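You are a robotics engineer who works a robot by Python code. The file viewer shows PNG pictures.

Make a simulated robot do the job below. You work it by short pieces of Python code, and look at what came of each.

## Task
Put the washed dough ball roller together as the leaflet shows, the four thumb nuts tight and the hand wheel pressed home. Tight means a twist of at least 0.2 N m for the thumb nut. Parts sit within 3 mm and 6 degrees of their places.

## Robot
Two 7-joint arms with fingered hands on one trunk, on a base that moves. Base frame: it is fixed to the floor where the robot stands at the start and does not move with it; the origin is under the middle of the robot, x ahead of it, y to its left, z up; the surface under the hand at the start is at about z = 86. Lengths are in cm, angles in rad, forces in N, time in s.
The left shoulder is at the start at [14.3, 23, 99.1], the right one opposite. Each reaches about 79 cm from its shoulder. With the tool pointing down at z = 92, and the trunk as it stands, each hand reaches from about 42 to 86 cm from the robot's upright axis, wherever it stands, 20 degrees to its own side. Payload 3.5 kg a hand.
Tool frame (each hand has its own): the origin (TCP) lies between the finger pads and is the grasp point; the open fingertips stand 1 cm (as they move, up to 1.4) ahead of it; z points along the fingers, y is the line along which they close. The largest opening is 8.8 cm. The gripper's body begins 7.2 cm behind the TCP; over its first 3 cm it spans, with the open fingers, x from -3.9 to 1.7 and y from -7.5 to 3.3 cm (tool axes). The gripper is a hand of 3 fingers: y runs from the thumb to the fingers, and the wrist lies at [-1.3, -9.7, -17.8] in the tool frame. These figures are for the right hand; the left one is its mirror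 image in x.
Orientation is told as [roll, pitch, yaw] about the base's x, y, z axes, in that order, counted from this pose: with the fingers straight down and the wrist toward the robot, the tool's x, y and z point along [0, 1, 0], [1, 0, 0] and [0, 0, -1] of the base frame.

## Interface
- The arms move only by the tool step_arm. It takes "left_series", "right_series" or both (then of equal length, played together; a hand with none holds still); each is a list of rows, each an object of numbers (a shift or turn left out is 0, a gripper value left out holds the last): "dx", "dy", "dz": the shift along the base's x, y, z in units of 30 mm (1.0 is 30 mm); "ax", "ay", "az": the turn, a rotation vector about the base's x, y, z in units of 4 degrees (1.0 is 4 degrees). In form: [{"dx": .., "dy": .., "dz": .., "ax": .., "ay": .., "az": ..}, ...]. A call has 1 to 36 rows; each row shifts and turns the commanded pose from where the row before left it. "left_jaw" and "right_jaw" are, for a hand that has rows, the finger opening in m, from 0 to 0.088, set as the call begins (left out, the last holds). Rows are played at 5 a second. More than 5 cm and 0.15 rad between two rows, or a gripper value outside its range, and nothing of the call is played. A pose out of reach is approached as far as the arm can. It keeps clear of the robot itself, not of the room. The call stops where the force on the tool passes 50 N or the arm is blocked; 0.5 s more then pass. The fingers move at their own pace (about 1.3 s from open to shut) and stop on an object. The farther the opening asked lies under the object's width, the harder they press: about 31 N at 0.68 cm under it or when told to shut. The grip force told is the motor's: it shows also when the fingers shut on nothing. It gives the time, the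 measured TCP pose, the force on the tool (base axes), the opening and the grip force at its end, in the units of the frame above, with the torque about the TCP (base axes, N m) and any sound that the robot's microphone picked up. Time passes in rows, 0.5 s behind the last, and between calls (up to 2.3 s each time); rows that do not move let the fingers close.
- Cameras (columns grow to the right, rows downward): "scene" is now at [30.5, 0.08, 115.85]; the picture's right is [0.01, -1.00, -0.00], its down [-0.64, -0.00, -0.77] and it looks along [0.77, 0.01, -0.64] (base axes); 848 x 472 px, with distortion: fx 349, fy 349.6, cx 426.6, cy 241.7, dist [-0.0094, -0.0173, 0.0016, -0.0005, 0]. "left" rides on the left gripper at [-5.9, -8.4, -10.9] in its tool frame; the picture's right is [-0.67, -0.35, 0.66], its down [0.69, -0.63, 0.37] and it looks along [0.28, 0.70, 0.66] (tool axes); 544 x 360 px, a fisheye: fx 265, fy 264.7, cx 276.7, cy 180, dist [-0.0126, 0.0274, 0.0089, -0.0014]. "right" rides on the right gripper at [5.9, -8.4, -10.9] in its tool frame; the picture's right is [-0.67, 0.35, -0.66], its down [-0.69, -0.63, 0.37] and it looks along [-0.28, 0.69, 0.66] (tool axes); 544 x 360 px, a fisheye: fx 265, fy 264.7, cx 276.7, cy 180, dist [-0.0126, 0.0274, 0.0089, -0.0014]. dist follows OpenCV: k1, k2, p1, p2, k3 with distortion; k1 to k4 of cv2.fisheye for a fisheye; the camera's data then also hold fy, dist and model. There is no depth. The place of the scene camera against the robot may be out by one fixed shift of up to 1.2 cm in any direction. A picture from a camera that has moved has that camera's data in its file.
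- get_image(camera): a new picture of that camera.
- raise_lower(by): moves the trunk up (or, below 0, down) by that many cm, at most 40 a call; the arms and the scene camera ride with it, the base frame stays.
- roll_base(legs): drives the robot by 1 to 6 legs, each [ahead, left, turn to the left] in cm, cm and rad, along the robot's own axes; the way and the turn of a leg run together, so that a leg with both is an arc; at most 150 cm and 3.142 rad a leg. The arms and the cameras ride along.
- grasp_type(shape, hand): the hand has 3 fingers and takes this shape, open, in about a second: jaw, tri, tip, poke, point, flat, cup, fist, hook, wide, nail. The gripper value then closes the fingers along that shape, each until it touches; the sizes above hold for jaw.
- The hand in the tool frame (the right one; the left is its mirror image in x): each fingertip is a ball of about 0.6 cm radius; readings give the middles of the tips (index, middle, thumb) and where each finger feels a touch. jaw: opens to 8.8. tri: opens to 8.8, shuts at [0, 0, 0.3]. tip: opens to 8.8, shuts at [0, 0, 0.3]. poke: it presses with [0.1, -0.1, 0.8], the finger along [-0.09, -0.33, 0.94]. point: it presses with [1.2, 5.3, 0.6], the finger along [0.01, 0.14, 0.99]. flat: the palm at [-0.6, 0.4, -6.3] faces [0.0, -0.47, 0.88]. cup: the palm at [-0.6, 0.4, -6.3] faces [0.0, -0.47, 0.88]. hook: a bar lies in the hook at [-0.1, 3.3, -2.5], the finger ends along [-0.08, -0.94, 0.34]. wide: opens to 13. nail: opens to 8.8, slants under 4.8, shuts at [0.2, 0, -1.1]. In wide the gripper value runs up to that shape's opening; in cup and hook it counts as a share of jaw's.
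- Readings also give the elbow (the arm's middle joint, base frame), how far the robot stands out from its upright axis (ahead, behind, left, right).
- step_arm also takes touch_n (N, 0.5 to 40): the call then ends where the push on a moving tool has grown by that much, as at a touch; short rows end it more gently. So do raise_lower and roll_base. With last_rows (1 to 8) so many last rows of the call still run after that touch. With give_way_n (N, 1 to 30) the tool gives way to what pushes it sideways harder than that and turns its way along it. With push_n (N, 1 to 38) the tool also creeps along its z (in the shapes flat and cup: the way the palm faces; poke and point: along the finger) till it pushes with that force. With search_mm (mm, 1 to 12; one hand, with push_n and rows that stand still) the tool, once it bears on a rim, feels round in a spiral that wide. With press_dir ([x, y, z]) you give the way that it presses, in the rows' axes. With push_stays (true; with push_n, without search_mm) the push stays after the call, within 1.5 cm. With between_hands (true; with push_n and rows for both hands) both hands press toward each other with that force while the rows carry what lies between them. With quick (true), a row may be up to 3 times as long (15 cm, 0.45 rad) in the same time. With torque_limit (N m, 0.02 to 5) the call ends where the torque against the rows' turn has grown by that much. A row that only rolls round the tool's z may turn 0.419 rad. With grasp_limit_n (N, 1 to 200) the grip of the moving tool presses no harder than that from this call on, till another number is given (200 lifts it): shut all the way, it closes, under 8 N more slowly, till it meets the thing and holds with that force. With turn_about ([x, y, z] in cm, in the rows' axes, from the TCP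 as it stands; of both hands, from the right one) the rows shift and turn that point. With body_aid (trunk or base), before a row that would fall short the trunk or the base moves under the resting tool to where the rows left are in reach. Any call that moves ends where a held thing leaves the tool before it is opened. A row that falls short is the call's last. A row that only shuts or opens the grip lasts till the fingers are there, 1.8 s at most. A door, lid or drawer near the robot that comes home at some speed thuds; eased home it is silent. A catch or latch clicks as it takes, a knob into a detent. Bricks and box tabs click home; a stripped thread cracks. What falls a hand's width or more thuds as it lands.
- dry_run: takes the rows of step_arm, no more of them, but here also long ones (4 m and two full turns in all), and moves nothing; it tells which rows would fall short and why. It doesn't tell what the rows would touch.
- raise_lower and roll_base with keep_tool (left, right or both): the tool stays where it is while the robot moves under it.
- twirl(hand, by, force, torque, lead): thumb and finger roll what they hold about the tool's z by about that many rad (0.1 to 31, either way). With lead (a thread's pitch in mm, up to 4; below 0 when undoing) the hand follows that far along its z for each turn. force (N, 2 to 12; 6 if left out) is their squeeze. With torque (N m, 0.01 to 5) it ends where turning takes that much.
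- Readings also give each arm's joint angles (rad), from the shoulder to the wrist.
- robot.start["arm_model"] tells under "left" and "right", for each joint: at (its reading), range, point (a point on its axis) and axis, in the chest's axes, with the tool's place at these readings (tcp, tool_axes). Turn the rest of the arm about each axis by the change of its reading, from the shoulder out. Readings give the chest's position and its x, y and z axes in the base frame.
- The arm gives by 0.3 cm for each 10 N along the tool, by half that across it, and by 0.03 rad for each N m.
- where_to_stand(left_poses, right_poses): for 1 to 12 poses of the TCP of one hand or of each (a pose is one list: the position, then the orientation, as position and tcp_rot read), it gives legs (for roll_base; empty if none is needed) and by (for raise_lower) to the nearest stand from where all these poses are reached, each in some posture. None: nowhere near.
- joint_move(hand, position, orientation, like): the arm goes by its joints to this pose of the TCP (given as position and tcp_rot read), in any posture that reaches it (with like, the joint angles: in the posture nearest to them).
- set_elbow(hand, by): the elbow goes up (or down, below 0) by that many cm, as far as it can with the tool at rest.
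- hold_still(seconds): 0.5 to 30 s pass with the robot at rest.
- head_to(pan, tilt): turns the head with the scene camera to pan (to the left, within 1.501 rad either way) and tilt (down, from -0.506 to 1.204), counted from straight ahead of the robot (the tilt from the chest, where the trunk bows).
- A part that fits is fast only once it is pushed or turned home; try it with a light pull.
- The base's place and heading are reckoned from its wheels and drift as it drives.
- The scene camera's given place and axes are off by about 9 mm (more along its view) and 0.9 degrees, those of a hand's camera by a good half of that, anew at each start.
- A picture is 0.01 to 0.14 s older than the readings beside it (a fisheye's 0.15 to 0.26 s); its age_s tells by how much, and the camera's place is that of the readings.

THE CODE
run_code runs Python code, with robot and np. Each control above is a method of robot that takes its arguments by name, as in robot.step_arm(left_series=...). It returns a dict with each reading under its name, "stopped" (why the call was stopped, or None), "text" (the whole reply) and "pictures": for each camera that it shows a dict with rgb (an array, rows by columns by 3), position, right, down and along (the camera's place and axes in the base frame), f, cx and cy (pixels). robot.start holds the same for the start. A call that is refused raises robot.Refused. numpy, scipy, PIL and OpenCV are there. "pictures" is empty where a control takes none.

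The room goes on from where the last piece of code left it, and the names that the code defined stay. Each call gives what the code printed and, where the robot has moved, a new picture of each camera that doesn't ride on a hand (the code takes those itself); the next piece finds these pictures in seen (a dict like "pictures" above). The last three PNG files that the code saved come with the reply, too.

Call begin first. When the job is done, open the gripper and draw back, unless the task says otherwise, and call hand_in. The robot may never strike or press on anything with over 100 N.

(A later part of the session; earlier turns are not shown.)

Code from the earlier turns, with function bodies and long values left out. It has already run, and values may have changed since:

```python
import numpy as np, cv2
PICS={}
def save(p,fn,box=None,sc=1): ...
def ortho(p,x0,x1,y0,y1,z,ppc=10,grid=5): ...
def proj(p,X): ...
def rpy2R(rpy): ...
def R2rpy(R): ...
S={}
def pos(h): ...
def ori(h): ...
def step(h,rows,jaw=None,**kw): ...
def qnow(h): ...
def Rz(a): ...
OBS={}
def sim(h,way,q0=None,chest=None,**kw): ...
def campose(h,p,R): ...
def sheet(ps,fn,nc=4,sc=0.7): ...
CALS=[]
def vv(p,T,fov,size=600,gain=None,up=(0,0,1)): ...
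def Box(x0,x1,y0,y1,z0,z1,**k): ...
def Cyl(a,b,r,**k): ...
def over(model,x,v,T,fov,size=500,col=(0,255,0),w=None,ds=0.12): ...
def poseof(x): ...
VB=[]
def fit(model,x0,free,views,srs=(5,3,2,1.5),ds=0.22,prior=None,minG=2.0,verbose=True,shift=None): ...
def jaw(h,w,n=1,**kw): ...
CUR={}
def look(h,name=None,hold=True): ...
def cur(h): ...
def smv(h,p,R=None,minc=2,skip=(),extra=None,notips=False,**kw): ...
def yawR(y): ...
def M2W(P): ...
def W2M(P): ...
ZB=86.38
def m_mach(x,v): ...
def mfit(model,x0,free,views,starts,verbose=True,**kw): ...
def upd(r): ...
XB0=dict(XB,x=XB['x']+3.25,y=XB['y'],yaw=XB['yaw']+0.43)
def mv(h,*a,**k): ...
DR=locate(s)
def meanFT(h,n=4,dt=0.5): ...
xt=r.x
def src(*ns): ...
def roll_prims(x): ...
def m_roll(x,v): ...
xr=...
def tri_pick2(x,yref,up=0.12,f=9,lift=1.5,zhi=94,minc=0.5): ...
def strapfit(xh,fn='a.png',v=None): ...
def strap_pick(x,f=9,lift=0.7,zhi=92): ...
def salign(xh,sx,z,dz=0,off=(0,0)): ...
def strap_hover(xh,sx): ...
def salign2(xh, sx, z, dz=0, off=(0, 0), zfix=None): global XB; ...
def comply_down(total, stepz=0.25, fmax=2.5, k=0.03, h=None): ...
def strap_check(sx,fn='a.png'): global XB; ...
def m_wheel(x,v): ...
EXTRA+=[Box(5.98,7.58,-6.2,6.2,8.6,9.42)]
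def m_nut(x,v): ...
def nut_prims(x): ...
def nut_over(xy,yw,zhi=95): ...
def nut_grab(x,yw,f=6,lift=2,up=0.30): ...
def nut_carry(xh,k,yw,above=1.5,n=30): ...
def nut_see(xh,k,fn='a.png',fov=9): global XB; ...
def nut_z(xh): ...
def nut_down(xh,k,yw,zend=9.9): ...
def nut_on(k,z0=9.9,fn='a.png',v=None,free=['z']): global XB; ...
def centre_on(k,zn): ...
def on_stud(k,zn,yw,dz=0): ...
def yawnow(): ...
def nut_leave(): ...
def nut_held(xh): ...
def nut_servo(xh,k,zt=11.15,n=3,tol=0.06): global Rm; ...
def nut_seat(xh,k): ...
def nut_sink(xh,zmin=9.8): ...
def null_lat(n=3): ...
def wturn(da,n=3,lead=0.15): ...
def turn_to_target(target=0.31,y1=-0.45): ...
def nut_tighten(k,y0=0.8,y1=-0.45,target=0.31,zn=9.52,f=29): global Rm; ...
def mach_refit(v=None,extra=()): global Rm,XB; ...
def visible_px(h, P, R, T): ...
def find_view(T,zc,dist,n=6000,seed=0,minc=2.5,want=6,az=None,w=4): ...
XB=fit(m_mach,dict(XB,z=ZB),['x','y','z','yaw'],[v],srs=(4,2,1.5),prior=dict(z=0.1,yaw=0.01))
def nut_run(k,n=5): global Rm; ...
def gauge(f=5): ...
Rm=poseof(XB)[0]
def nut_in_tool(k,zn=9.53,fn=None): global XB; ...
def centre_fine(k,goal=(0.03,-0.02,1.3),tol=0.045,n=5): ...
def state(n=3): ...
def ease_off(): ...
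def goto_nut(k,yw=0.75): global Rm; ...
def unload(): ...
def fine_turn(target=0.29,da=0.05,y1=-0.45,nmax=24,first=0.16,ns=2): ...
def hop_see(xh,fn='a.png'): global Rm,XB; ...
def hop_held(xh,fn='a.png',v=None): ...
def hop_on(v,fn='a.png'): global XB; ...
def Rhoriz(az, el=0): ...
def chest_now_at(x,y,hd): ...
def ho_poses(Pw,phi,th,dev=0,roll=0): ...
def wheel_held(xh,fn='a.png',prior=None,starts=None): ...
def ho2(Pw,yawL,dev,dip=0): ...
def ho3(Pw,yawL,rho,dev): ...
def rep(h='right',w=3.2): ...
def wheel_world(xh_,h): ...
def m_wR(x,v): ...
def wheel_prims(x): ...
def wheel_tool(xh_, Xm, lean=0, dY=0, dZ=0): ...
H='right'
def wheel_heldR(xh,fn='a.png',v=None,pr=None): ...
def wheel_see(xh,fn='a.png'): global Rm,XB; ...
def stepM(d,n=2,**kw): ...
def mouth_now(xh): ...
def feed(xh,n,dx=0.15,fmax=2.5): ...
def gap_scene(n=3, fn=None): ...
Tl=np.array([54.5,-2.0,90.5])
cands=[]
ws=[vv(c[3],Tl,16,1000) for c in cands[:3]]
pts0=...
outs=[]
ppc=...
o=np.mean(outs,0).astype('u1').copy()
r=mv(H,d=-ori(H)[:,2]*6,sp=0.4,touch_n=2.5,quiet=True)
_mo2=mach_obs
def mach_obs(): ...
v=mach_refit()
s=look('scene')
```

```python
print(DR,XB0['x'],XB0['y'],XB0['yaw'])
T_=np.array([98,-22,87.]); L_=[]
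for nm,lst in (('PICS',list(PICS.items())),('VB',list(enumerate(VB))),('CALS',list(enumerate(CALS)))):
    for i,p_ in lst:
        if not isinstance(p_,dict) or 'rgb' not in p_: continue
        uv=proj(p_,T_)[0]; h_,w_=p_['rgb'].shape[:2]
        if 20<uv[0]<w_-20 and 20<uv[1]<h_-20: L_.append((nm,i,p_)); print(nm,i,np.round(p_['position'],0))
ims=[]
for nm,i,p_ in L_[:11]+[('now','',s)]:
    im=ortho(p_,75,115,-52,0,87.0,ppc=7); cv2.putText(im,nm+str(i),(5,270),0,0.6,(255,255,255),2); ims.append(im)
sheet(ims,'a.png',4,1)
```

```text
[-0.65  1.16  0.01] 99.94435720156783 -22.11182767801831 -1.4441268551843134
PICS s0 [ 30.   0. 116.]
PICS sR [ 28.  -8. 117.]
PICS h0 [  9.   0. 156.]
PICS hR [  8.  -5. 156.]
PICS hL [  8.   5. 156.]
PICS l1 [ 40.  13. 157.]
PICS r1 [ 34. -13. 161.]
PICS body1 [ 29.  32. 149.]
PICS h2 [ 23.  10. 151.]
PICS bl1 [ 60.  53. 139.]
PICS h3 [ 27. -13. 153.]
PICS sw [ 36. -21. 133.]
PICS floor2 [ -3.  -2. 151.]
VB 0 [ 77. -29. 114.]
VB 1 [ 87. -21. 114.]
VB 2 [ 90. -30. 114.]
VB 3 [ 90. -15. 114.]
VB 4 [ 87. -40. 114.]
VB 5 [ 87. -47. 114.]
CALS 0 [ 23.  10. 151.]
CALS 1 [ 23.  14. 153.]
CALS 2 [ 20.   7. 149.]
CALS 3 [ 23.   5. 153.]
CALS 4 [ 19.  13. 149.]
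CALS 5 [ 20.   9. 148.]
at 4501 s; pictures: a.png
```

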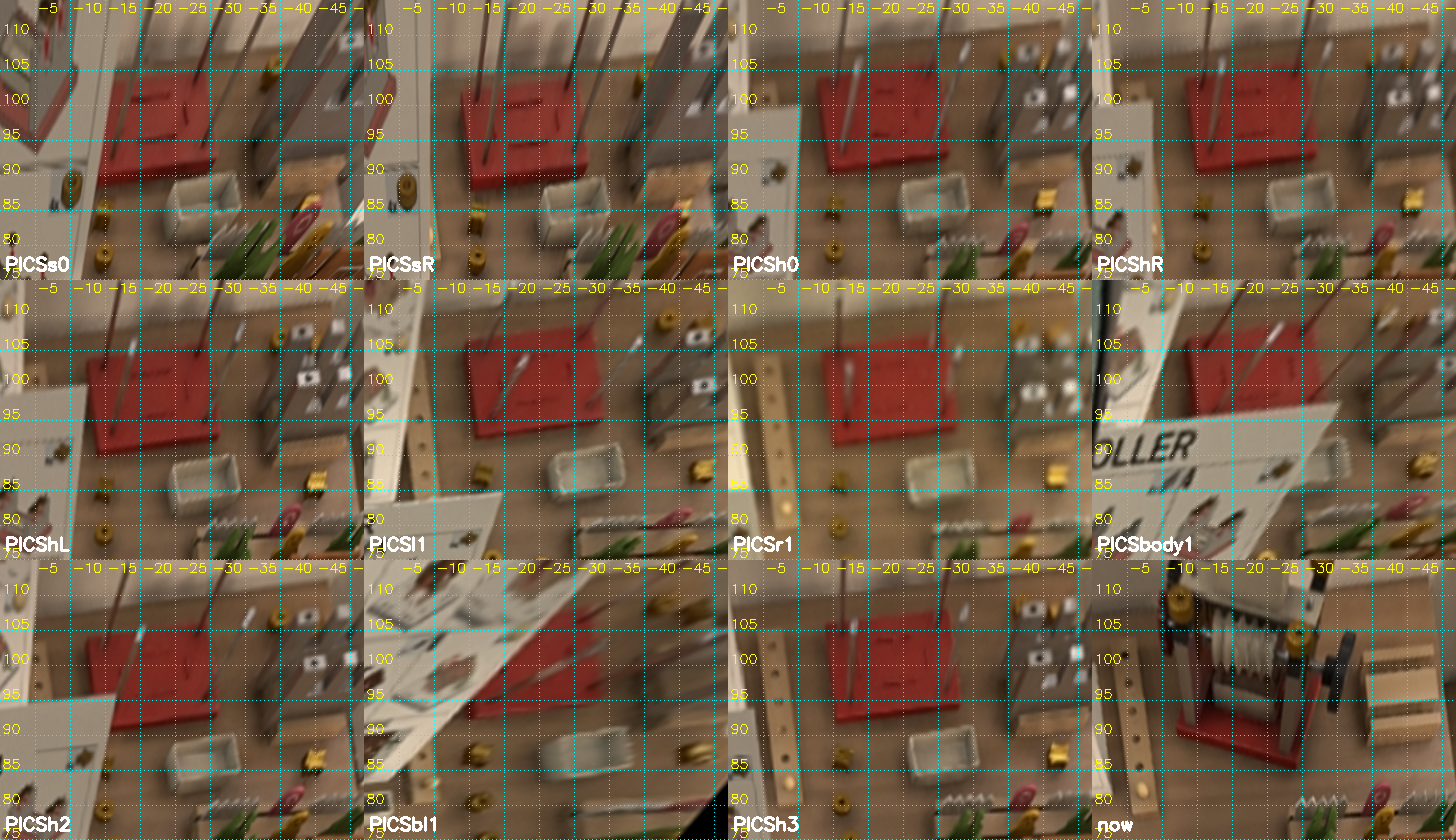

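```python
smv(H,[82,-22,104],yawR(0.4),sp=2,quiet=True,minc=1.5)
upd(robot.grasp_type(shape='point',hand=H)); CUR.pop(H,None); print(S[H+'_fingertips'],S[H+'_gripper_width'],qnow(H))
TIPP=np.array(S[H+'_fingertips'][0]); XT=dict(XB,x=98.7,y=-21.8,yaw=-1.46)
def edge_pt(x,X=6.5): R,t=poseof(x); p=R@np.array([X,-6.66-0.6,0])+t; p[2]=86.95; return p
c0,c1=edge_pt(XB),edge_pt(XT); print(c0.round(2),c1.round(2))
def tool_at(c,R): return c-R@TIPP
for yw in (0.0,0.3,0.6):
  for pit in (-0.25,-0.45):
    R=Rz(yw)@rpy2R([0,pit,0]); n_=poseof(XB)[0][:,1]
    way=[(tool_at(c0-n_*2+[0,0,12],R),R),(tool_at(c0-n_*1.5,R),R),(tool_at(c0,R),R)]
    res,q=sim(H,way,w=1,notips=True); res2,q2=sim(H,[(tool_at(c1,R),R)],q0=q,w=1,notips=True,skip=[k for k in OBS if k not in('table','rack','rack2','rack3','stand','wall','leaf2')])
    print(yw,pit,[(r[0],float(r[1]),float(r[2])) for r in res+res2],q.round(2))
```

```text
[[1.19, 5.4, -0.09], [-0.78, -0.74, -4.22], [1.63, 2.78, -2.28]] 0.02 [ 1.62  1.91 -1.34  2.14  1.71 -1.44  1.59]
[ 86.1  -26.76  86.95] [ 92.2  -29.06  86.95]
0.0 -0.25 [((4.9, 'rack', 'hand'), 0.0, 0.03), ((-3.6, 'rack', 'hand'), 0.0, 0.04), ((-3.5, 'rack', 'hand'), 0.0, 0.2), ((-2.3, 'rack2', 'hand'), 0.0, 0.25)] [ 0.97  1.7  -1.37  2.32  0.9  -1.68  2.66]
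0.0 -0.45 [((0.0, 'rack', 'fore'), 0.3, 0.03), ((-5.4, 'rack', 'hand'), 0.0, 0.04), ((-5.6, 'rack', 'hand'), 0.0, 0.24), ((-4.7, 'rack', 'wrist'), 0.0, 0.29)] [ 0.07  1.22 -0.35  2.28  0.57 -1.97  2.34]
0.3 -0.25 [((5.3, 'rack', 'hand'), 0.0, 0.03), ((-3.5, 'rack', 'hand'), 0.0, 0.04), ((-3.3, 'rack', 'cam'), 0.0, 0.2), ((-3.2, 'rack', 'cam'), 0.0, 0.26)] [ 0.56  1.86 -1.06  2.32  0.53 -1.19  2.37]
0.3 -0.45 [((3.8, 'rack', 'hand'), 0.7, 0.03), ((-5.4, 'rack', 'hand'), 0.8, 0.03), ((-4.4, 'rack', 'cam'), 0.5, 0.03), ((-4.5, 'rack', 'cam'), 0.0, 0.05)] [-1.12  2.23  0.37  2.22  0.33 -1.42  2.97]
0.6 -0.25 [((4.8, 'strapR', 'hand'), 0.0, 0.11), ((-4.8, 'rack', 'cam'), 0.0, 0.12), ((-3.5, 'rack', 'cam'), 0.0, 0.29), ((-2.3, 'rack2', 'cam'), 0.0, 0.37)] [ 1.51  1.99 -2.13  2.22  0.07 -0.69  2.2 ]
0.6 -0.45 [((3.9, 'rack', 'cam'), 0.0, 0.06), ((-6.7, 'rack', 'cam'), 0.0, 0.08), ((-5.3, 'rack', 'cam'), 0.0, 0.27), ((-4.3, 'rack', 'wrist'), 0.0, 0.19)] [ 1.49  1.9  -2.3   2.21 -0.32 -0.98  2.7 ]
at 4505 s; pictures: scene
```

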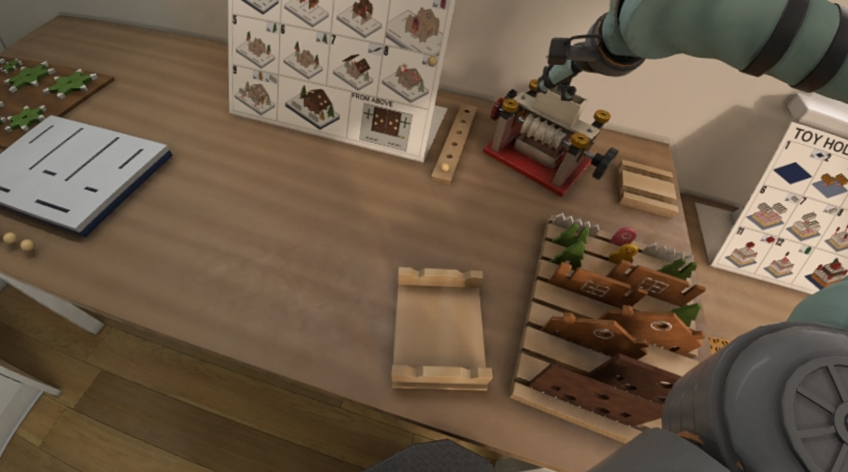

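```python
def edge_pt(x,X=6.78,z=7.3): R,t=poseof(x); return R@np.array([X,-6.15-0.6,z])+t
c0,c1=edge_pt(XB),edge_pt(XT); print(c0.round(2),c1.round(2))
for yw in (0.0,0.3,0.6,0.9):
  for pit in (0,-0.15,-0.3):
    R=Rz(yw)@rpy2R([0,pit,0]); n_=poseof(XB)[0][:,1]
    way=[(tool_at(c0-n_*1.5+[0,0,8],R),R),(tool_at(c0-n_*1.2,R),R),(tool_at(c0,R),R)]
    res,q=sim(H,way,w=1,notips=True); res2,q2=sim(H,[(tool_at(c1,R),R)],q0=q,w=1,notips=True,skip=[k for k in OBS if k not in('table','rack','rack2','rack3','stand','wall','leaf2')])
    print(yw,pit,[(r[0],float(r[1]),float(r[2])) for r in res+res2],q.round(2))
```

```text
[ 86.51 -27.17  93.7 ] [ 92.74 -29.28  93.7 ]
0.0 0 [((7.5, 'strapR', 'hand'), 0.0, 0.21), ((1.5, 'strapR', 'hand'), 0.0, 0.19), ((0.4, 'strapR', 'hand'), 0.0, 0.23), ((5.5, 'rack2', 'hand'), 0.0, 0.3)] [ 1.42  1.92 -1.51  2.28  1.39 -1.46  2.19]
0.0 -0.15 [((7.4, 'strapR', 'hand'), 0.0, 0.1), ((2.1, 'strapR', 'hand'), 0.0, 0.1), ((1.0, 'strapR', 'hand'), 0.0, 0.15), ((4.1, 'rack2', 'hand'), 0.0, 0.22)] [ 1.37  1.9  -1.54  2.36  1.19 -1.55  2.4 ]
0.0 -0.3 [((7.2, 'rack', 'hand'), 0.0, 0.03), ((0.8, 'rack2', 'hand'), 0.0, 0.03), ((1.3, 'rack2', 'hand'), 0.0, 0.11), ((2.8, 'rack2', 'hand'), 0.0, 0.17)] [ 1.04  1.84 -1.27  2.41  1.03 -1.71  2.59]
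0.3 0 [((7.3, 'strapR', 'hand'), 0.0, 0.21), ((1.0, 'strapR', 'hand'), 0.0, 0.2), ((0.0, 'strapR', 'hand'), 0.0, 0.24), ((5.9, 'rack3', 'hand'), 0.0, 0.32)] [ 1.43  2.06 -1.59  2.27  1.26 -1.09  1.72]
0.3 -0.15 [((7.2, 'strapR', 'hand'), 0.0, 0.1), ((1.6, 'strapR', 'hand'), 0.0, 0.1), ((0.6, 'strapR', 'hand'), 0.0, 0.16), ((3.8, 'rack', 'cam'), 0.0, 0.23)] [ 1.39  2.07 -1.65  2.36  0.93 -1.08  1.97]
0.3 -0.3 [((7.0, 'strapR', 'hand'), 0.0, 0.03), ((1.1, 'rack2', 'hand'), 0.0, 0.03), ((1.1, 'strapR', 'hand'), 0.0, 0.11), ((1.2, 'rack', 'cam'), 0.0, 0.18)] [ 0.75  2.05 -1.13  2.4   0.63 -1.13  2.32]
0.6 0 [((7.1, 'strapR', 'hand'), 0.0, 0.29), ((0.5, 'strapR', 'hand'), 0.0, 0.28), ((-0.3, 'strapR', 'hand'), 0.0, 0.33), ((6.4, 'rack3', 'hand'), 0.0, 0.41)] [ 1.46  2.14 -1.67  2.18  1.34 -0.75  1.13]
0.6 -0.15 [((6.9, 'strapR', 'hand'), 0.0, 0.2), ((1.0, 'strapR', 'hand'), 0.0, 0.19), ((0.2, 'strapR', 'hand'), 0.0, 0.26), ((3.9, 'rack', 'cam'), 0.0, 0.34)] [ 1.49  2.17 -1.8   2.26  0.88 -0.63  1.44]
0.6 -0.3 [((6.7, 'strapR', 'hand'), 0.0, 0.12), ((1.2, 'rack', 'cam'), 0.0, 0.13), ((0.7, 'strapR', 'hand'), 0.0, 0.22), ((1.4, 'rack', 'cam'), 0.0, 0.3)] [ 1.61  2.19 -2.03  2.3   0.37 -0.62  1.83]
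0.9 0 [((6.9, 'strapR', 'hand'), 0.0, 0.32), ((-0.1, 'strapR', 'hand'), 0.0, 0.34), ((-0.5, 'strapR', 'hand'), 0.0, 0.42), ((7.1, 'rack', 'cam'), 0.0, 0.44)] [ 1.51  2.15 -1.75  2.03  1.79 -0.58  0.32]
0.9 -0.15 [((6.7, 'strapR', 'hand'), 0.0, 0.25), ((0.4, 'strapR', 'hand'), 0.0, 0.28), ((-0.1, 'strapR', 'hand'), 0.0, 0.38), ((4.8, 'rack', 'cam'), 0.0, 0.4)] [ 1.48  2.19 -1.83  2.08  1.55 -0.3   0.37]
0.9 -0.3 [((6.4, 'strapR', 'hand'), 0.0, 0.21), ((0.9, 'strapR', 'hand'), 0.0, 0.25), ((-0.0, 'wheel', 'hand'), 0.0, 0.33), ((2.4, 'rack', 'cam'), 0.0, 0.39)] [ 1.75  2.24 -2.16  2.1   0.91 -0.14  0.8 ]
at 4505 s; pictures: none, as the robot has not moved
```

```python
Rp=lambda yw: Rz(yw)@rpy2R([0,-0.17,0])
R=Rp(0.2); n_=poseof(XB)[0][:,1]
smv(H,tool_at(c0-n_*1.5+[0,0,8],R),R,sp=1.5,quiet=True,minc=2,notips=True); r=smv(H,tool_at(c0-n_*1.2,R),R,sp=0.6,quiet=True,minc=1,notips=True,touch_n=2.5)
v=look(H); XB=fit(m_mach,dict(XB,z=ZB),['x','y','z','yaw'],[v],srs=(4,2,1.5),prior=dict(z=0.03,yaw=0.01)); Rm=poseof(XB)[0]
def tip_now(): return pos(H)+ori(H)@np.array(S[H+'_fingertips'][0])
print('tip in machine',W2M(tip_now()).round(2))
save(over(m_mach,XB,v,M2W([6,-6,8]),16,700),'a.png'); s=look('scene'); save(vv(s,M2W([4,-6,8]),30,700),'b.png')
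```

```text
{'x': 94.83, 'y': -22.549, 'z': 86.435, 'yaw': -1.853} med 0.47 n 991 in 0.60 
tip in machine [ 6.84 -7.9   7.13]
at 4511 s; pictures: scene, a.png, b.png
```

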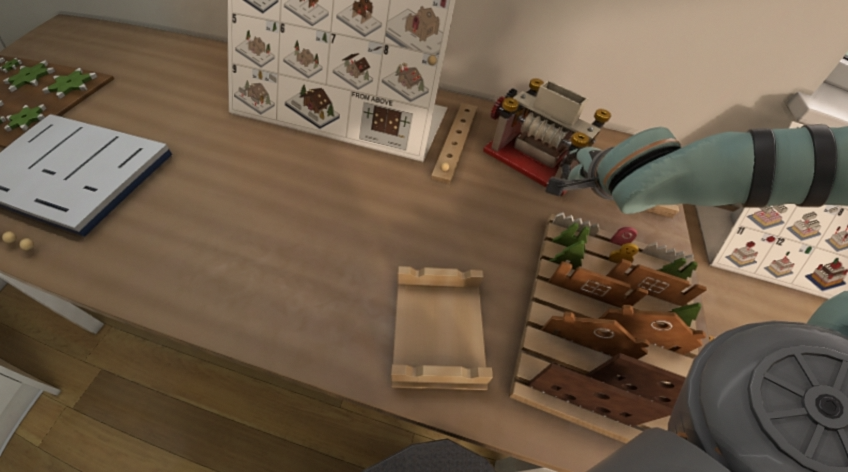

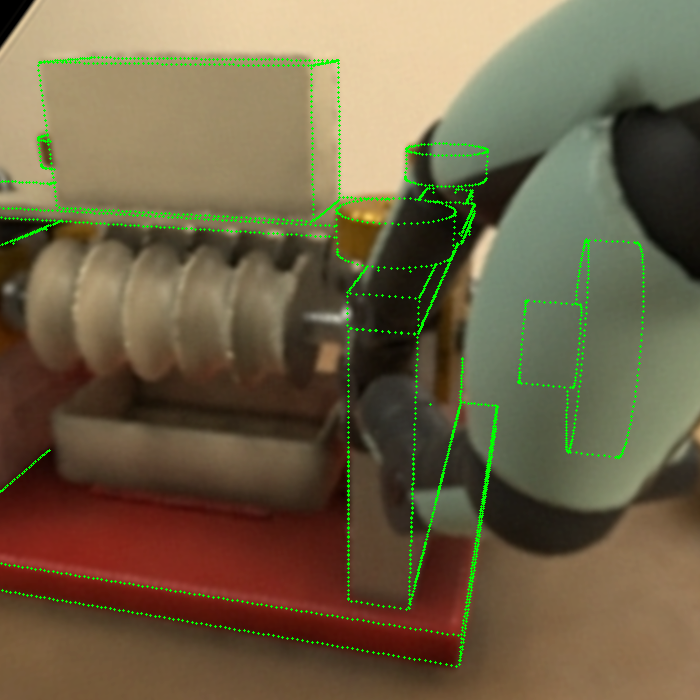

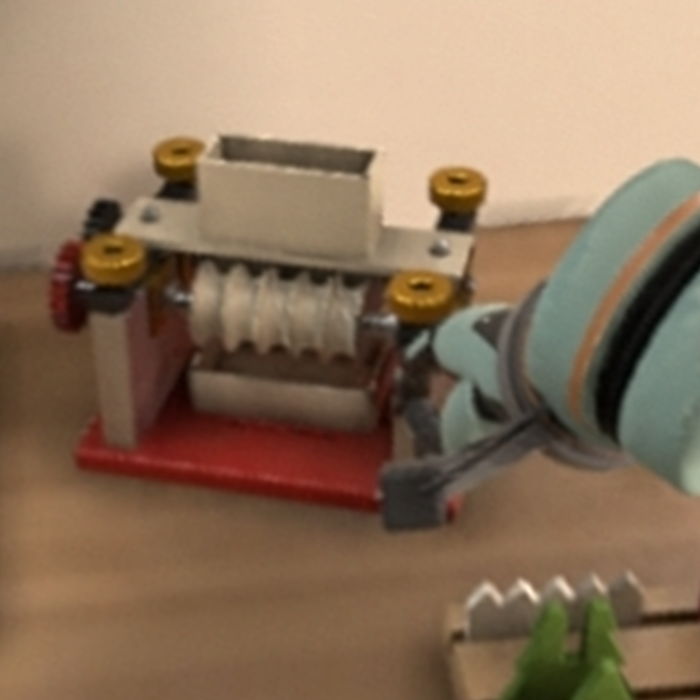

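```python
r=mv(H,d=Rm@[-0.05,1.8,0],sp=0.12,touch_n=2,quiet=True); print(W2M(tip_now()).round(2),S.get(H+'_touch'))
def mach_track():
    global XB,Rm
    v=look(H); XB=mfit(m_mach,dict(XB,z=ZB,rx=0.,ry=0.),['x','y','z','yaw'],[v],[dict(),dict(x=.25,yaw=.02),dict(x=.5,yaw=.04)],srs=(5,3,2,1.5),prior=dict(z=0.03),verbose=False); Rm=poseof(XB)[0]; return v
def push(n,d=0.4,side=0.0,fmax=22):
    for i in range(n):
        r=stepM([side*d,d,0],n=4); F,T=meanFT(H,1); v=mach_track(); tm=W2M(tip_now())
        print('F',(F@Rm).round(1),'tip',tm.round(2),S[H+'_fingertips'][0],S.get(H+'_touch'),'mach %.2f %.2f %.3f in %.2f'%(XB['x'],XB['y'],XB['yaw'],XB['_in']))
        if np.linalg.norm(F)>fmax or abs(tm[0]-6.78)>0.5: break
    return v
v=push(5); save(over(m_mach,XB,v,M2W([3,-6,8]),22,700),'a.png')
```

```text
r p [81.56, -29.34, 92.75] r [-0.004, -0.169, 0.2] F [-0.5, 0.5, -0.2] T [0.0, -0.04, 0.01] w 0.02 g 0.1 STOP: stopped in row 13 (right hand): the force on the tool changed by as much as was asked
[ 6.75 -6.87  7.23] [[0.87, 5.65, 0.48], None, None]
F [ 0.1 -5.2  0.6] tip [ 6.77 -6.78  7.05] [1.15, 5.07, -0.01] [[0.94, 5.56, 0.49], None, None] mach 94.75 -22.60 -1.851 in 0.67
F [  1.2 -12.6   1.6] tip [ 6.87 -6.67  6.91] [1.09, 5.01, 0.22] [[0.89, 5.59, 0.48], None, None] mach 94.76 -22.54 -1.855 in 0.69
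F [  1.1 -16.7   4.5] tip [ 6.55 -6.7   7.27] [1.2, 5.02, 0.17] [[1.01, 5.4, 0.55], None, None] mach 94.90 -22.61 -1.844 in 0.69
F [  1.2 -17.    4.8] tip [ 6.48 -6.68  7.33] [1.2, 4.86, 0.09] [[1.01, 5.35, 0.55], None, None] mach 95.03 -22.67 -1.817 in 0.68
F [ -0.2 -23.8   5.1] tip [ 6.4  -6.66  7.47] [0.99, 5.11, -0.03] [[0.83, 5.59, 0.15], None, None] mach 95.50 -22.76 -1.786 in 0.64
at 4527 s; pictures: scene, a.png
```

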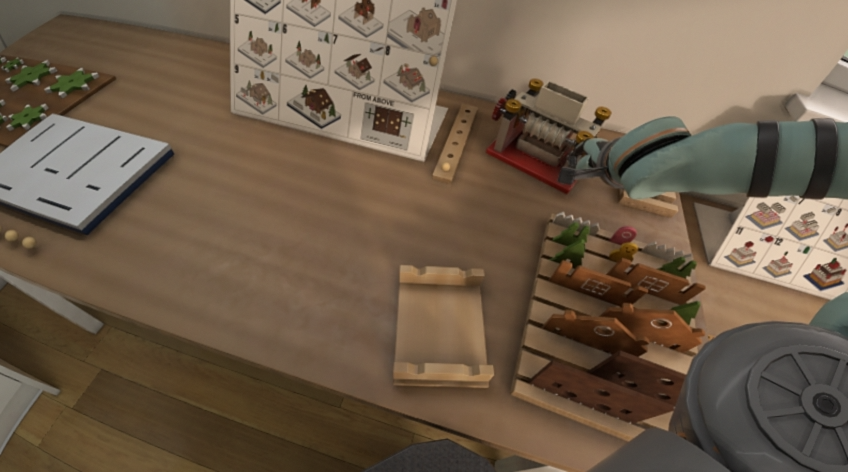

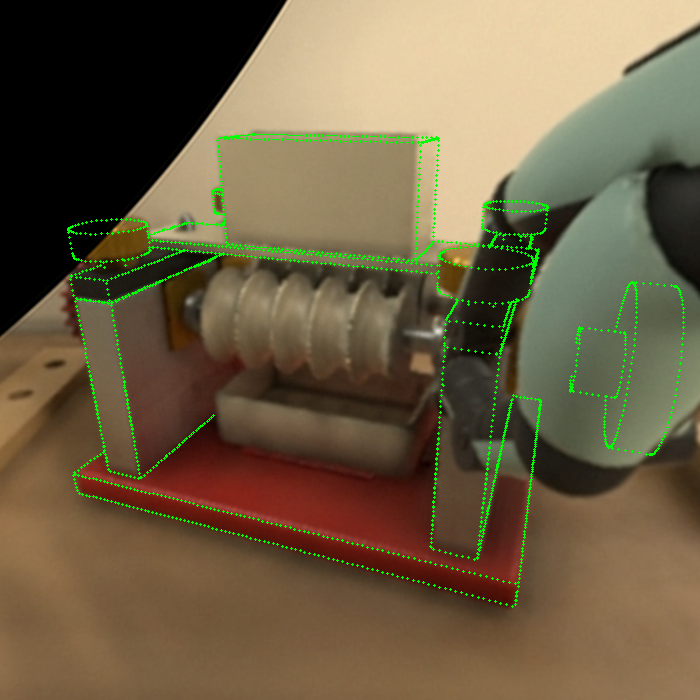

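```python
stepM([0,-1.5,0],n=6); mach_track(); tm=W2M(tip_now()); print(tm.round(2),meanFT(H,1)[0])
stepM([6.8-tm[0],0,6.9-tm[2]],n=3); r=mv(H,d=Rm@[0,1.5,0],sp=0.12,touch_n=3,quiet=True); print(W2M(tip_now()).round(2))
def push(n,d=0.45,fmax=27,ystop=-1.47):
    tm=W2M(tip_now()); F=np.zeros(3)
    for i in range(n):
        side=(0.38 if np.linalg.norm(F)>13 else 0)*d+np.clip((6.8-tm[0])*0.3,-0.08,0.08)
        r=stepM([side,d,0],n=4); F,T=meanFT(H,1); v=mach_track(); tm=W2M(tip_now())
        print('F',(F@Rm).round(1),'tip',tm.round(2),'mach %.2f %.2f %.3f in %.2f'%(XB['x'],XB['y'],XB['yaw'],XB['_in']))
        if np.linalg.norm(F)>fmax or abs(tm[0]-6.78)>0.45 or XB['yaw']>ystop: break
    return v
v=push(7); save(over(m_mach,XB,v,M2W([3,-6,8]),22,700),'a.png')
```

```text
[ 6.21 -6.77  7.54] [-0.33 -0.48 -0.22]
 r p [82.54, -30.36, 92.0] r [-0.003, -0.17, 0.204] F [-2.6, 0.3, -0.4] T [-0.01, -0.02, 0.12] w 0.01 g 0.1 STOP: stopped in row 8 (right hand): the force on the tool changed by as much as was asked
[ 6.92 -6.78  6.38]
F [  1.2 -10.2   0.6] tip [ 6.99 -6.79  6.35] mach 95.36 -22.85 -1.782 in 0.66
F [  2.4 -18.2  -1.8] tip [ 6.63 -6.78  6.62] mach 95.50 -22.86 -1.774 in 0.68
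F [ -0.8 -20.5   2.8] tip [ 7.08 -6.46  7.29] mach 95.81 -22.90 -1.769 in 0.63
F [ -0.3 -20.1   3.9] tip [ 6.81 -6.79  6.78] mach 95.98 -22.73 -1.702 in 0.63
F [ -0.5 -19.3   3.8] tip [ 6.69 -6.56  6.63] mach 96.07 -23.04 -1.707 in 0.71
F [ -0.1 -22.    3.1] tip [ 6.62 -6.63  6.54] mach 96.37 -23.05 -1.654 in 0.67
F [ -1.3 -17.4   4.6] tip [ 6.48 -6.44  6.54] mach 96.30 -23.24 -1.644 in 0.75
at 4551 s; pictures: scene, a.png
```

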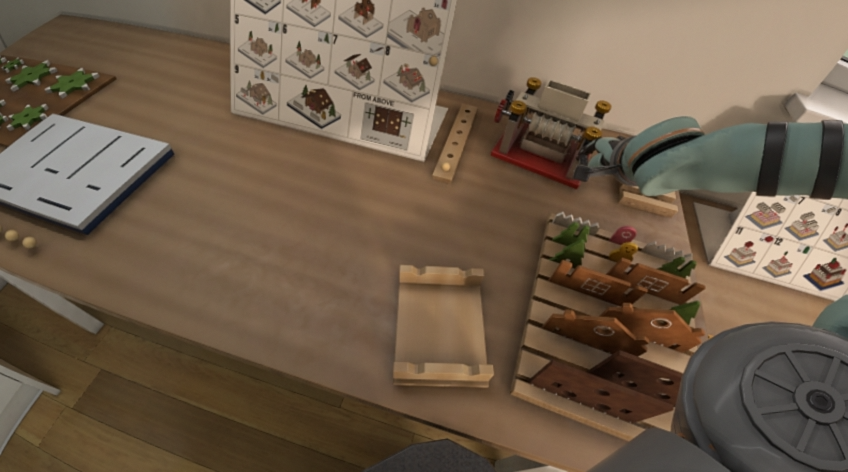

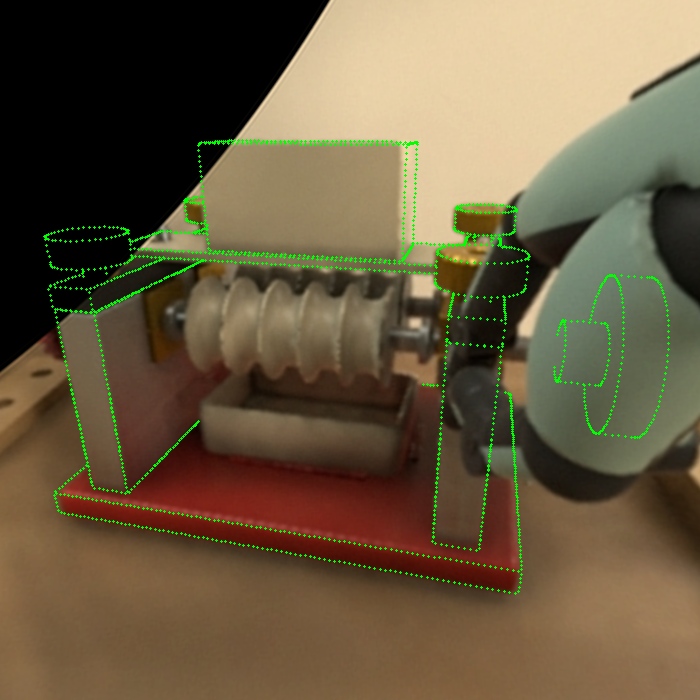

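```python
stepM([0,-1.9,0],n=8); mach_track(); tm=W2M(tip_now()); print(tm.round(2),meanFT(H,1)[0])
p0,R0_=cur(H); c_=tip_now()+Rm@[6.9-tm[0],0,6.9-tm[2]]; R=Rp(0.35); mv(H,tool_at(c_,R),R,sp=0.2,quiet=True)
r=mv(H,d=Rm@[0,1.8,0],sp=0.12,touch_n=3,quiet=True); mach_track(); print(W2M(tip_now()).round(2))
v=push(9,ystop=-1.49); save(over(m_mach,XB,v,M2W([3,-6,8]),22,700),'a.png')
```

```text
[ 6.69 -6.6   6.88] [-0.58 -0.05 -0.01]
 r p [84.96, -32.49, 92.15] r [-0.003, -0.174, 0.348] F [-2.6, 0.0, -0.6] T [0.02, -0.01, 0.08] w 0.01 g 0.0 STOP: stopped in row 7 (right hand): the force on the tool changed by as much as was asked
[ 6.97 -6.51  6.62]
F [  2.1 -10.    0.6] tip [ 6.93 -6.58  6.49] mach 96.45 -23.27 -1.640 in 0.71
F [  4.2 -19.    1.9] tip [ 6.9  -6.63  6.38] mach 96.38 -23.18 -1.641 in 0.73
F [  0.7 -20.    1.1] tip [ 6.11 -6.54  6.81] mach 96.86 -23.30 -1.599 in 0.69
at 4566 s; pictures: scene, a.png
```

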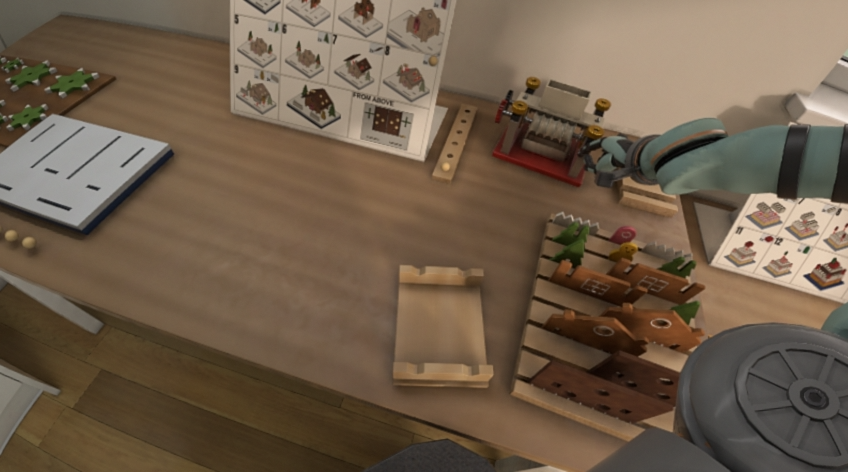

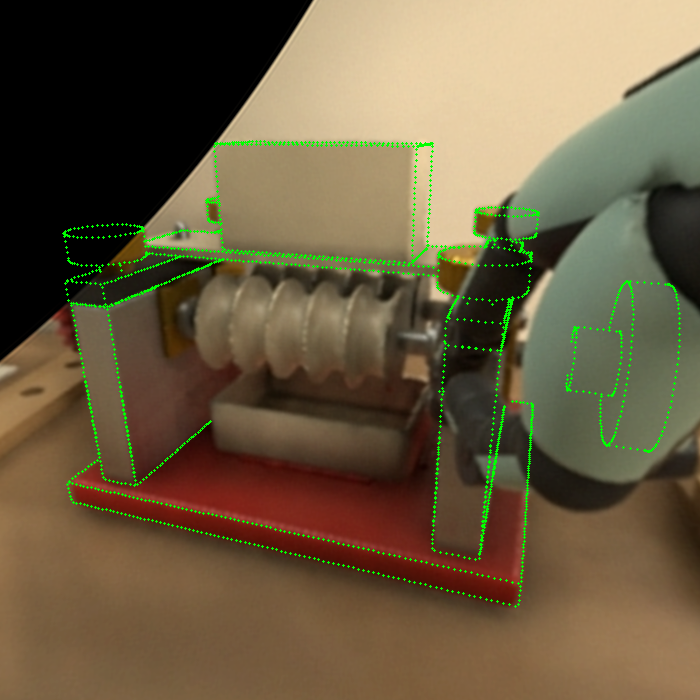

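```python
stepM([0,-3.2,0],n=10); print(meanFT(H,1)[0],S.get(H+'_touch')); mach_track(); mach_obs()
mv(H,d=[0,0,9],sp=0.8,touch_n=3,quiet=True); upd(robot.grasp_type(shape='tri',hand=H)); jaw(H,4,n=4); CUR.pop(H,None)
smv(H,[84,-22,106],yawR(0.6),sp=2,quiet=True,minc=1); smv(H,M2W([0,1,19]),yawR(0.7),sp=2,quiet=True,minc=1.5)
v=mach_refit(); mach_obs(); vtop=v; save(over(m_mach,XB,v,M2W([1,0,7]),30,1000),'a.png')
Tn3=M2W([[-10.5,-2,7],[12.5,-2,7],[-9,-6.6,0.5],[9,-6.6,0.5],[-6.78,4.78,11.2],[6.78,4.78,11.2]])
c_=find_view(Tn3,(95,100),(15,27),n=12000,az=(2.4,3.7),want=8)
for o in c_: print(o[0],o[1],o[2].round(1),R2rpy(o[3]).round(2),o[4],campose(H,o[2],o[3])[0].round(1))
```

```text
[ 0.06 -0.09  0.16] None
{'x': 96.887, 'y': -23.145, 'z': 86.391, 'yaw': -1.602} med 0.42 n 1215 in 0.66
shift 3.23 turn deg -9.1
22.2 3.12 [ 87.2 -28.7  99.2] [-0.64 -0.56  0.45] (2.6, 'strapR', 'tip') [ 73.4 -22.9  99.2]
22.9 3.16 [ 85.9 -23.6  92.8] [ 0.11 -0.43  0.37] (2.5, 'rack', 'cam') [ 72.7 -23.8  99.8]
23.1 3.12 [ 85.8 -22.5  93.2] [ 0.25 -0.48  0.26] (2.6, 'rack', 'cam') [ 72.5 -23.   99.9]
24.5 3.09 [ 85.8 -25.3  97.2] [-0.62 -0.45  0.63] (3.3, 'rack', 'cam') [ 71.2 -22.1  98.5]
24.9 2.95 [ 84.3 -21.3  91.5] [-0.09 -0.35  0.35] (2.8, 'rack', 'hand') [ 71.1 -18.8  98.3]
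24.9 2.98 [ 83.4 -23.3  89.8] [-0.44  0.03  0.58] (2.5, 'rack0', 'tip') [ 71.1 -19.4  97.5]
25.7 3.02 [ 84.1 -25.7  97.5] [-0.63 -0.52  0.47] (4.3, 'rack', 'hand') [ 70.1 -20.2  98. ]
at 4581 s; pictures: scene, a.png
```

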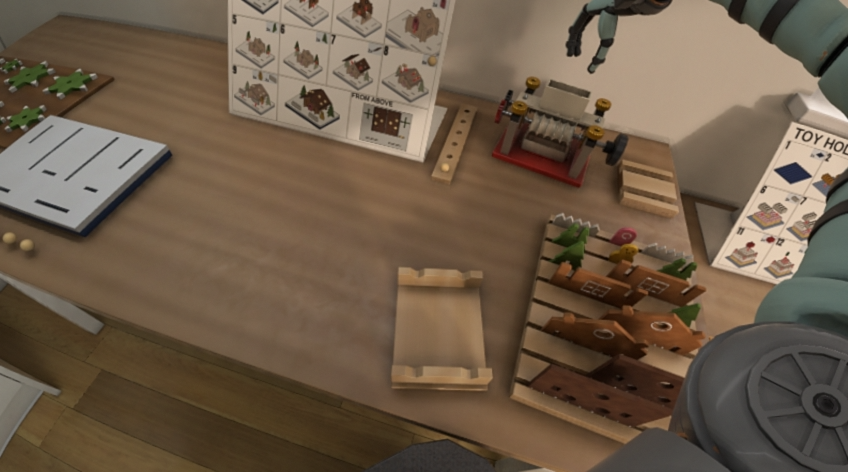

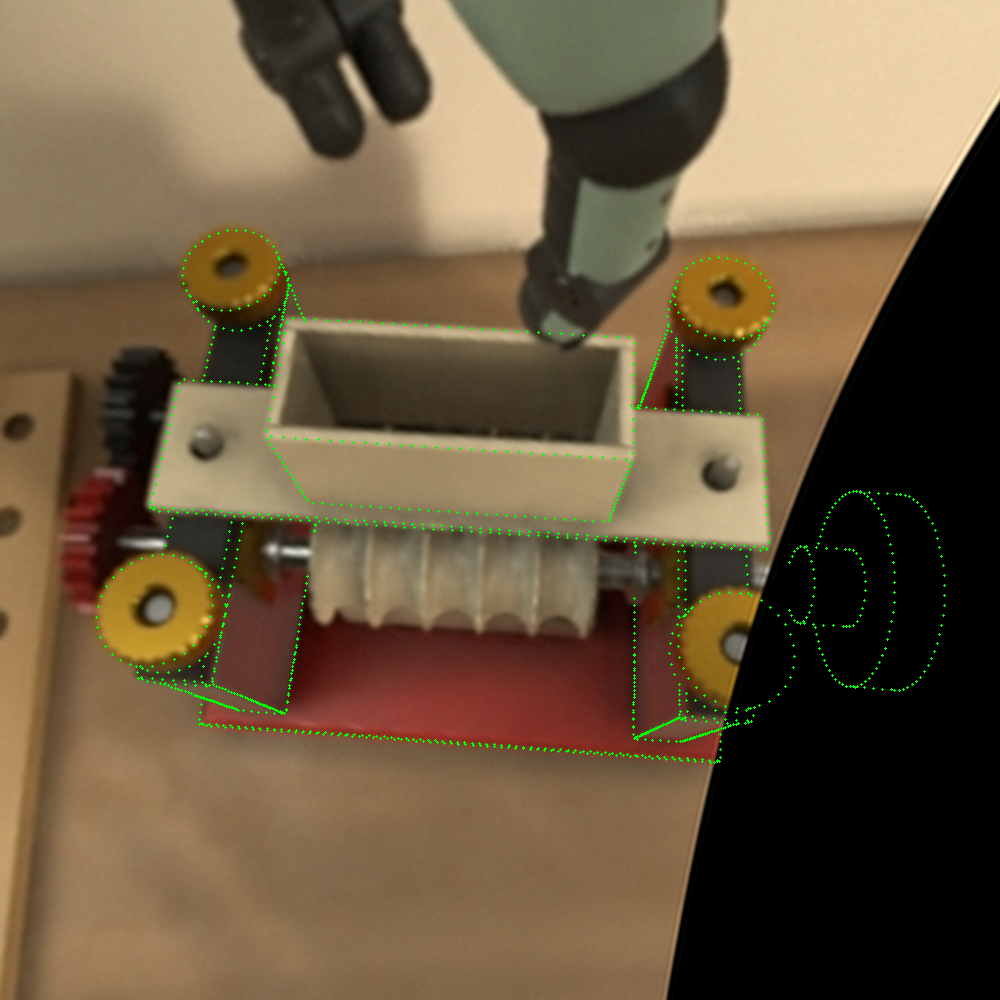

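```python
P,R=c_[6][2]+[0,0,1.0],c_[6][3]
smv(H,[84,-22,106],yawR(0.55),sp=2,quiet=True,minc=1.5); smv(H,P+[0,1,4],R,sp=1.5,quiet=True,minc=2); smv(H,P,R,sp=0.8,quiet=True,minc=2)
v=look(H); vfront=v
XB=fit(m_mach,dict(XB,z=ZB),['x','y','z','yaw'],[v],srs=(4,2,1.5),prior=dict(z=0.1,yaw=0.01))
save(vv(v,M2W([1,0,6.5]),29,1100),'a.png')
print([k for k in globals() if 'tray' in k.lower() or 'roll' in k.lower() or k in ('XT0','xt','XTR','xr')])
```

```text
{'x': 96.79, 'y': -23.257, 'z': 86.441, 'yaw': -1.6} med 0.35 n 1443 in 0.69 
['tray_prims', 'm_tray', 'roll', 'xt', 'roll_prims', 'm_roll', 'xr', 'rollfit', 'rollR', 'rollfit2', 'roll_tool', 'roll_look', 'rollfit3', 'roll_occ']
at 4588 s; pictures: scene, a.png
```

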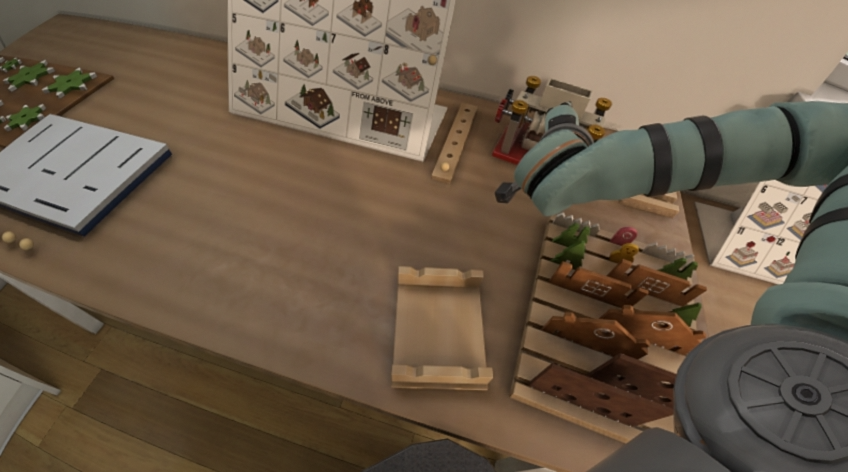

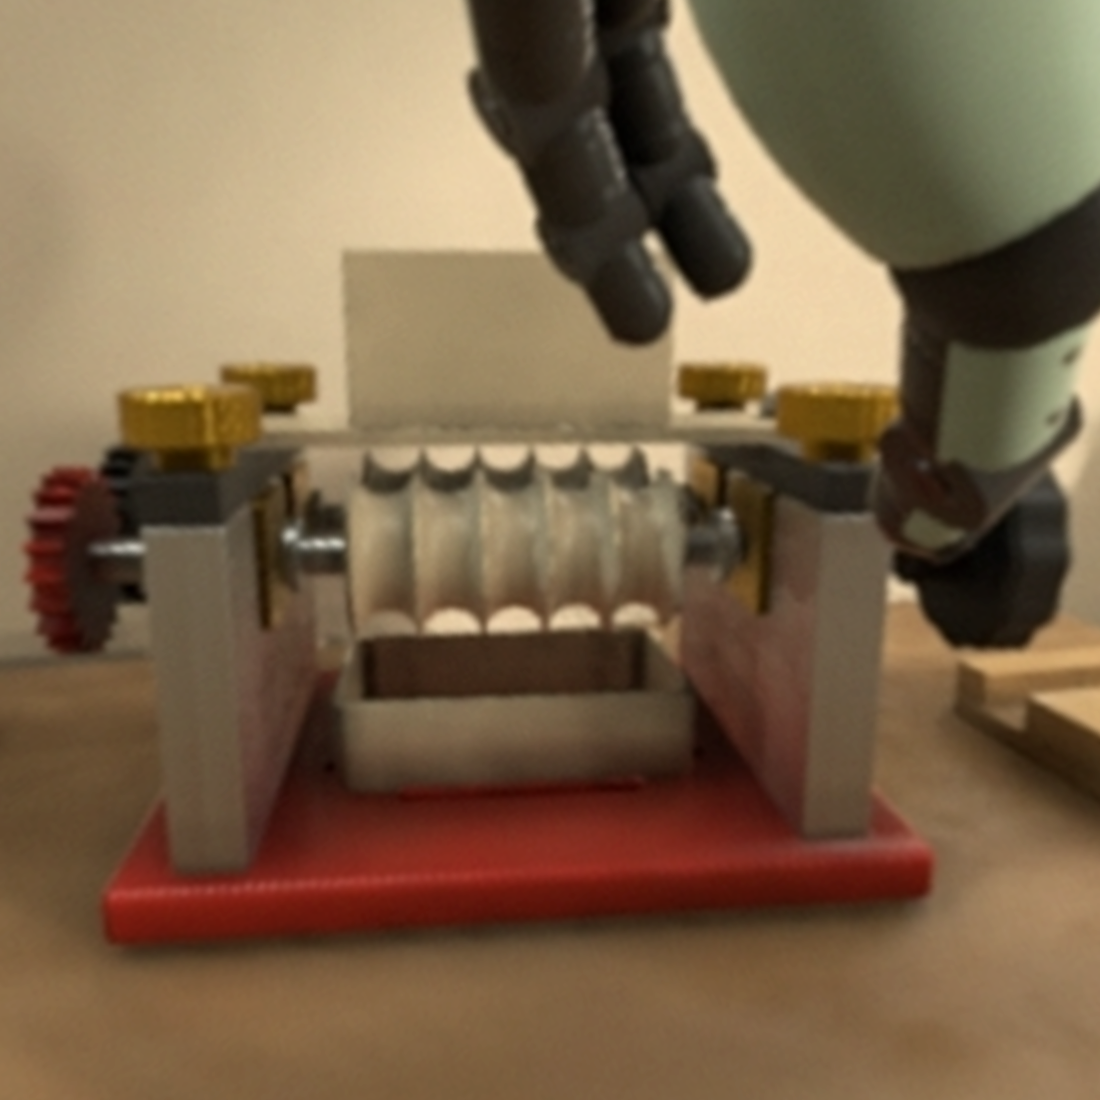

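```python
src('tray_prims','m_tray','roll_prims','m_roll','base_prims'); print({k:round(float(q),3) for k,q in xt.items() if np.ndim(q)==0 and not isinstance(q,dict)}); print({k:round(float(q),3) for k,q in xr.items() if np.ndim(q)==0 and not isinstance(q,dict)})
```

```text
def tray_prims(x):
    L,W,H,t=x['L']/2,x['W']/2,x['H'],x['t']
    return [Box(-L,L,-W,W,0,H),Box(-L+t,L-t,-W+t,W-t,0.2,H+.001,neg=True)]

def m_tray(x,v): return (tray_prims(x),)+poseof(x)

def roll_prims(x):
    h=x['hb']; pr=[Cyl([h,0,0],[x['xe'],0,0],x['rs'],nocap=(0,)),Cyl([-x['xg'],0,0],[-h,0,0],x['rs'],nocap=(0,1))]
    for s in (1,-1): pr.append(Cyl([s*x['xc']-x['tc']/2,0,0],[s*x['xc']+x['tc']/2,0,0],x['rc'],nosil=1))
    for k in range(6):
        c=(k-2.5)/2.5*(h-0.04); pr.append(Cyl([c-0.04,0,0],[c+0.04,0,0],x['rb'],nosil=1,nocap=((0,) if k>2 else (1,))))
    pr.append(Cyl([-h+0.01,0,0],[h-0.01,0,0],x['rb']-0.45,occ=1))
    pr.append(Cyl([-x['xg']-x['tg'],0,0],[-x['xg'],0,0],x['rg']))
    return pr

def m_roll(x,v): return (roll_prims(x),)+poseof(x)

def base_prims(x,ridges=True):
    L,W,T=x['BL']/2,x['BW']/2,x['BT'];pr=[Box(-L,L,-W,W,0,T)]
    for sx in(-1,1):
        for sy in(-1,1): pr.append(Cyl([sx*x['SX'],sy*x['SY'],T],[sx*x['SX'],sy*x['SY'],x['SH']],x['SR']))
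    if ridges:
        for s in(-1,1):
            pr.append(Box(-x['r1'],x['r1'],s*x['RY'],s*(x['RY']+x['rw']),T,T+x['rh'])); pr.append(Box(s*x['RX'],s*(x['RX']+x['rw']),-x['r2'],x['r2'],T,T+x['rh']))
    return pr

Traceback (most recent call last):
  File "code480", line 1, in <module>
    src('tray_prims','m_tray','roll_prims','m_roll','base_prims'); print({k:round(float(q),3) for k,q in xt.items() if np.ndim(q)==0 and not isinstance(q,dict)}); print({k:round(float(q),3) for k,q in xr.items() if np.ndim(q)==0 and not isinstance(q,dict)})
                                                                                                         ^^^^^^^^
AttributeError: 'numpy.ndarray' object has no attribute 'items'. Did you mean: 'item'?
at 4588 s; pictures: none, as the robot has not moved
```

```python
for k_,o in list(globals().items()):
    if isinstance(o,dict) and {'L','W','H','t'}<=set(o.keys()): print(k_,{a:round(float(o[a]),2) for a in('L','W','H','t')})
    if isinstance(o,dict) and 'hb' in o and 'xg' in o and 'R0' not in o: print(k_,{a:round(float(q),2) for a,q in o.items() if np.ndim(q)==0 and not isinstance(q,dict)}); XRm=o
def m_trayM(x,v):
    R,t=poseof(XB); pr=[Box(-x['L']/2,x['L']/2,-x['W']/2,x['W']/2,0,x['H']),Box(-x['L']/2+x['t'],x['L']/2-x['t'],-x['W']/2+x['t'],x['W']/2-x['t'],0.2,x['H']+.001,neg=True)]
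    return pr,R@Rz(x['c']),t+R@[x['X'],x['Y'],0.95]
xt_=dict(L=8.6,W=5.3,H=2.3,t=0.3,X=0.,Y=0.,c=0.)
xt_=mfit(m_trayM,xt_,['X','L','H'],[v],[dict(),dict(X=.15),dict(X=-.15),dict(L=.3),dict(H=.2)],srs=(4,2,1.5))
w=over(m_trayM,xt_,v,M2W([0,0,4]),16,900)
for Y_ in (-2.02,2.02):
    def m_rM(x,v): R,t=poseof(XB); return roll_prims(x),R,t+R@[x['X'],Y_,x['Z']]
    xr_=mfit(m_rM,dict(XRm,X=0.,Z=7.02),['X','Z'],[v,vtop] if False else [v],[dict(),dict(X=.1),dict(X=-.1)],srs=(3,2,1.5))
    if Y_<0: w=over(m_rM,xr_,v,None,16,w=w,col=(0,0,255))
save(w,'a.png')
```

```text
HT {'L': 8.98, 'W': 5.59, 'H': 2.06, 't': 0.29}
RD {'hb': 3.8, 'rs': 0.42, 'xg': 9.7, 'xc': 5.15, 'tc': 0.33, 'rc': 0.83, 'rb': 2.02, 'rg': 2.1, 'tg': 0.66}
xr {'hb': 3.8, 'rs': 0.5, 'xg': 9.7, 'xc': 5.15, 'tc': 0.33, 'rc': 0.83, 'rb': 2.02, 'rg': 2.1, 'tg': 0.66, 'xe': 11.14, 'x': 93.86, 'y': -21.35, 'z': 93.17, 'yaw': -1.88, '_med': 0.36, '_n': 1089.0, '_in': 0.66}
xk {'hb': 3.8, 'rs': 0.5, 'xg': 9.7, 'xc': 5.15, 'tc': 0.33, 'rc': 0.83, 'rb': 2.02, 'rg': 2.1, 'tg': 0.66, 'xe': 8.18, 'x': 97.66, 'y': -22.62, 'z': 93.56, 'yaw': -1.87, '_med': 0.33, '_n': 1068.0, '_in': 0.76}
{'X': 0.086, 'L': 8.674, 'H': 2.517} med 0.50 n 285 in 0.57
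{'X': -0.128, 'Z': 6.997} med 0.49 n 344 in 0.61
{'X': -0.081, 'Z': 6.966} med 0.49 n 316 in 0.60
at 4588 s; pictures: a.png
```

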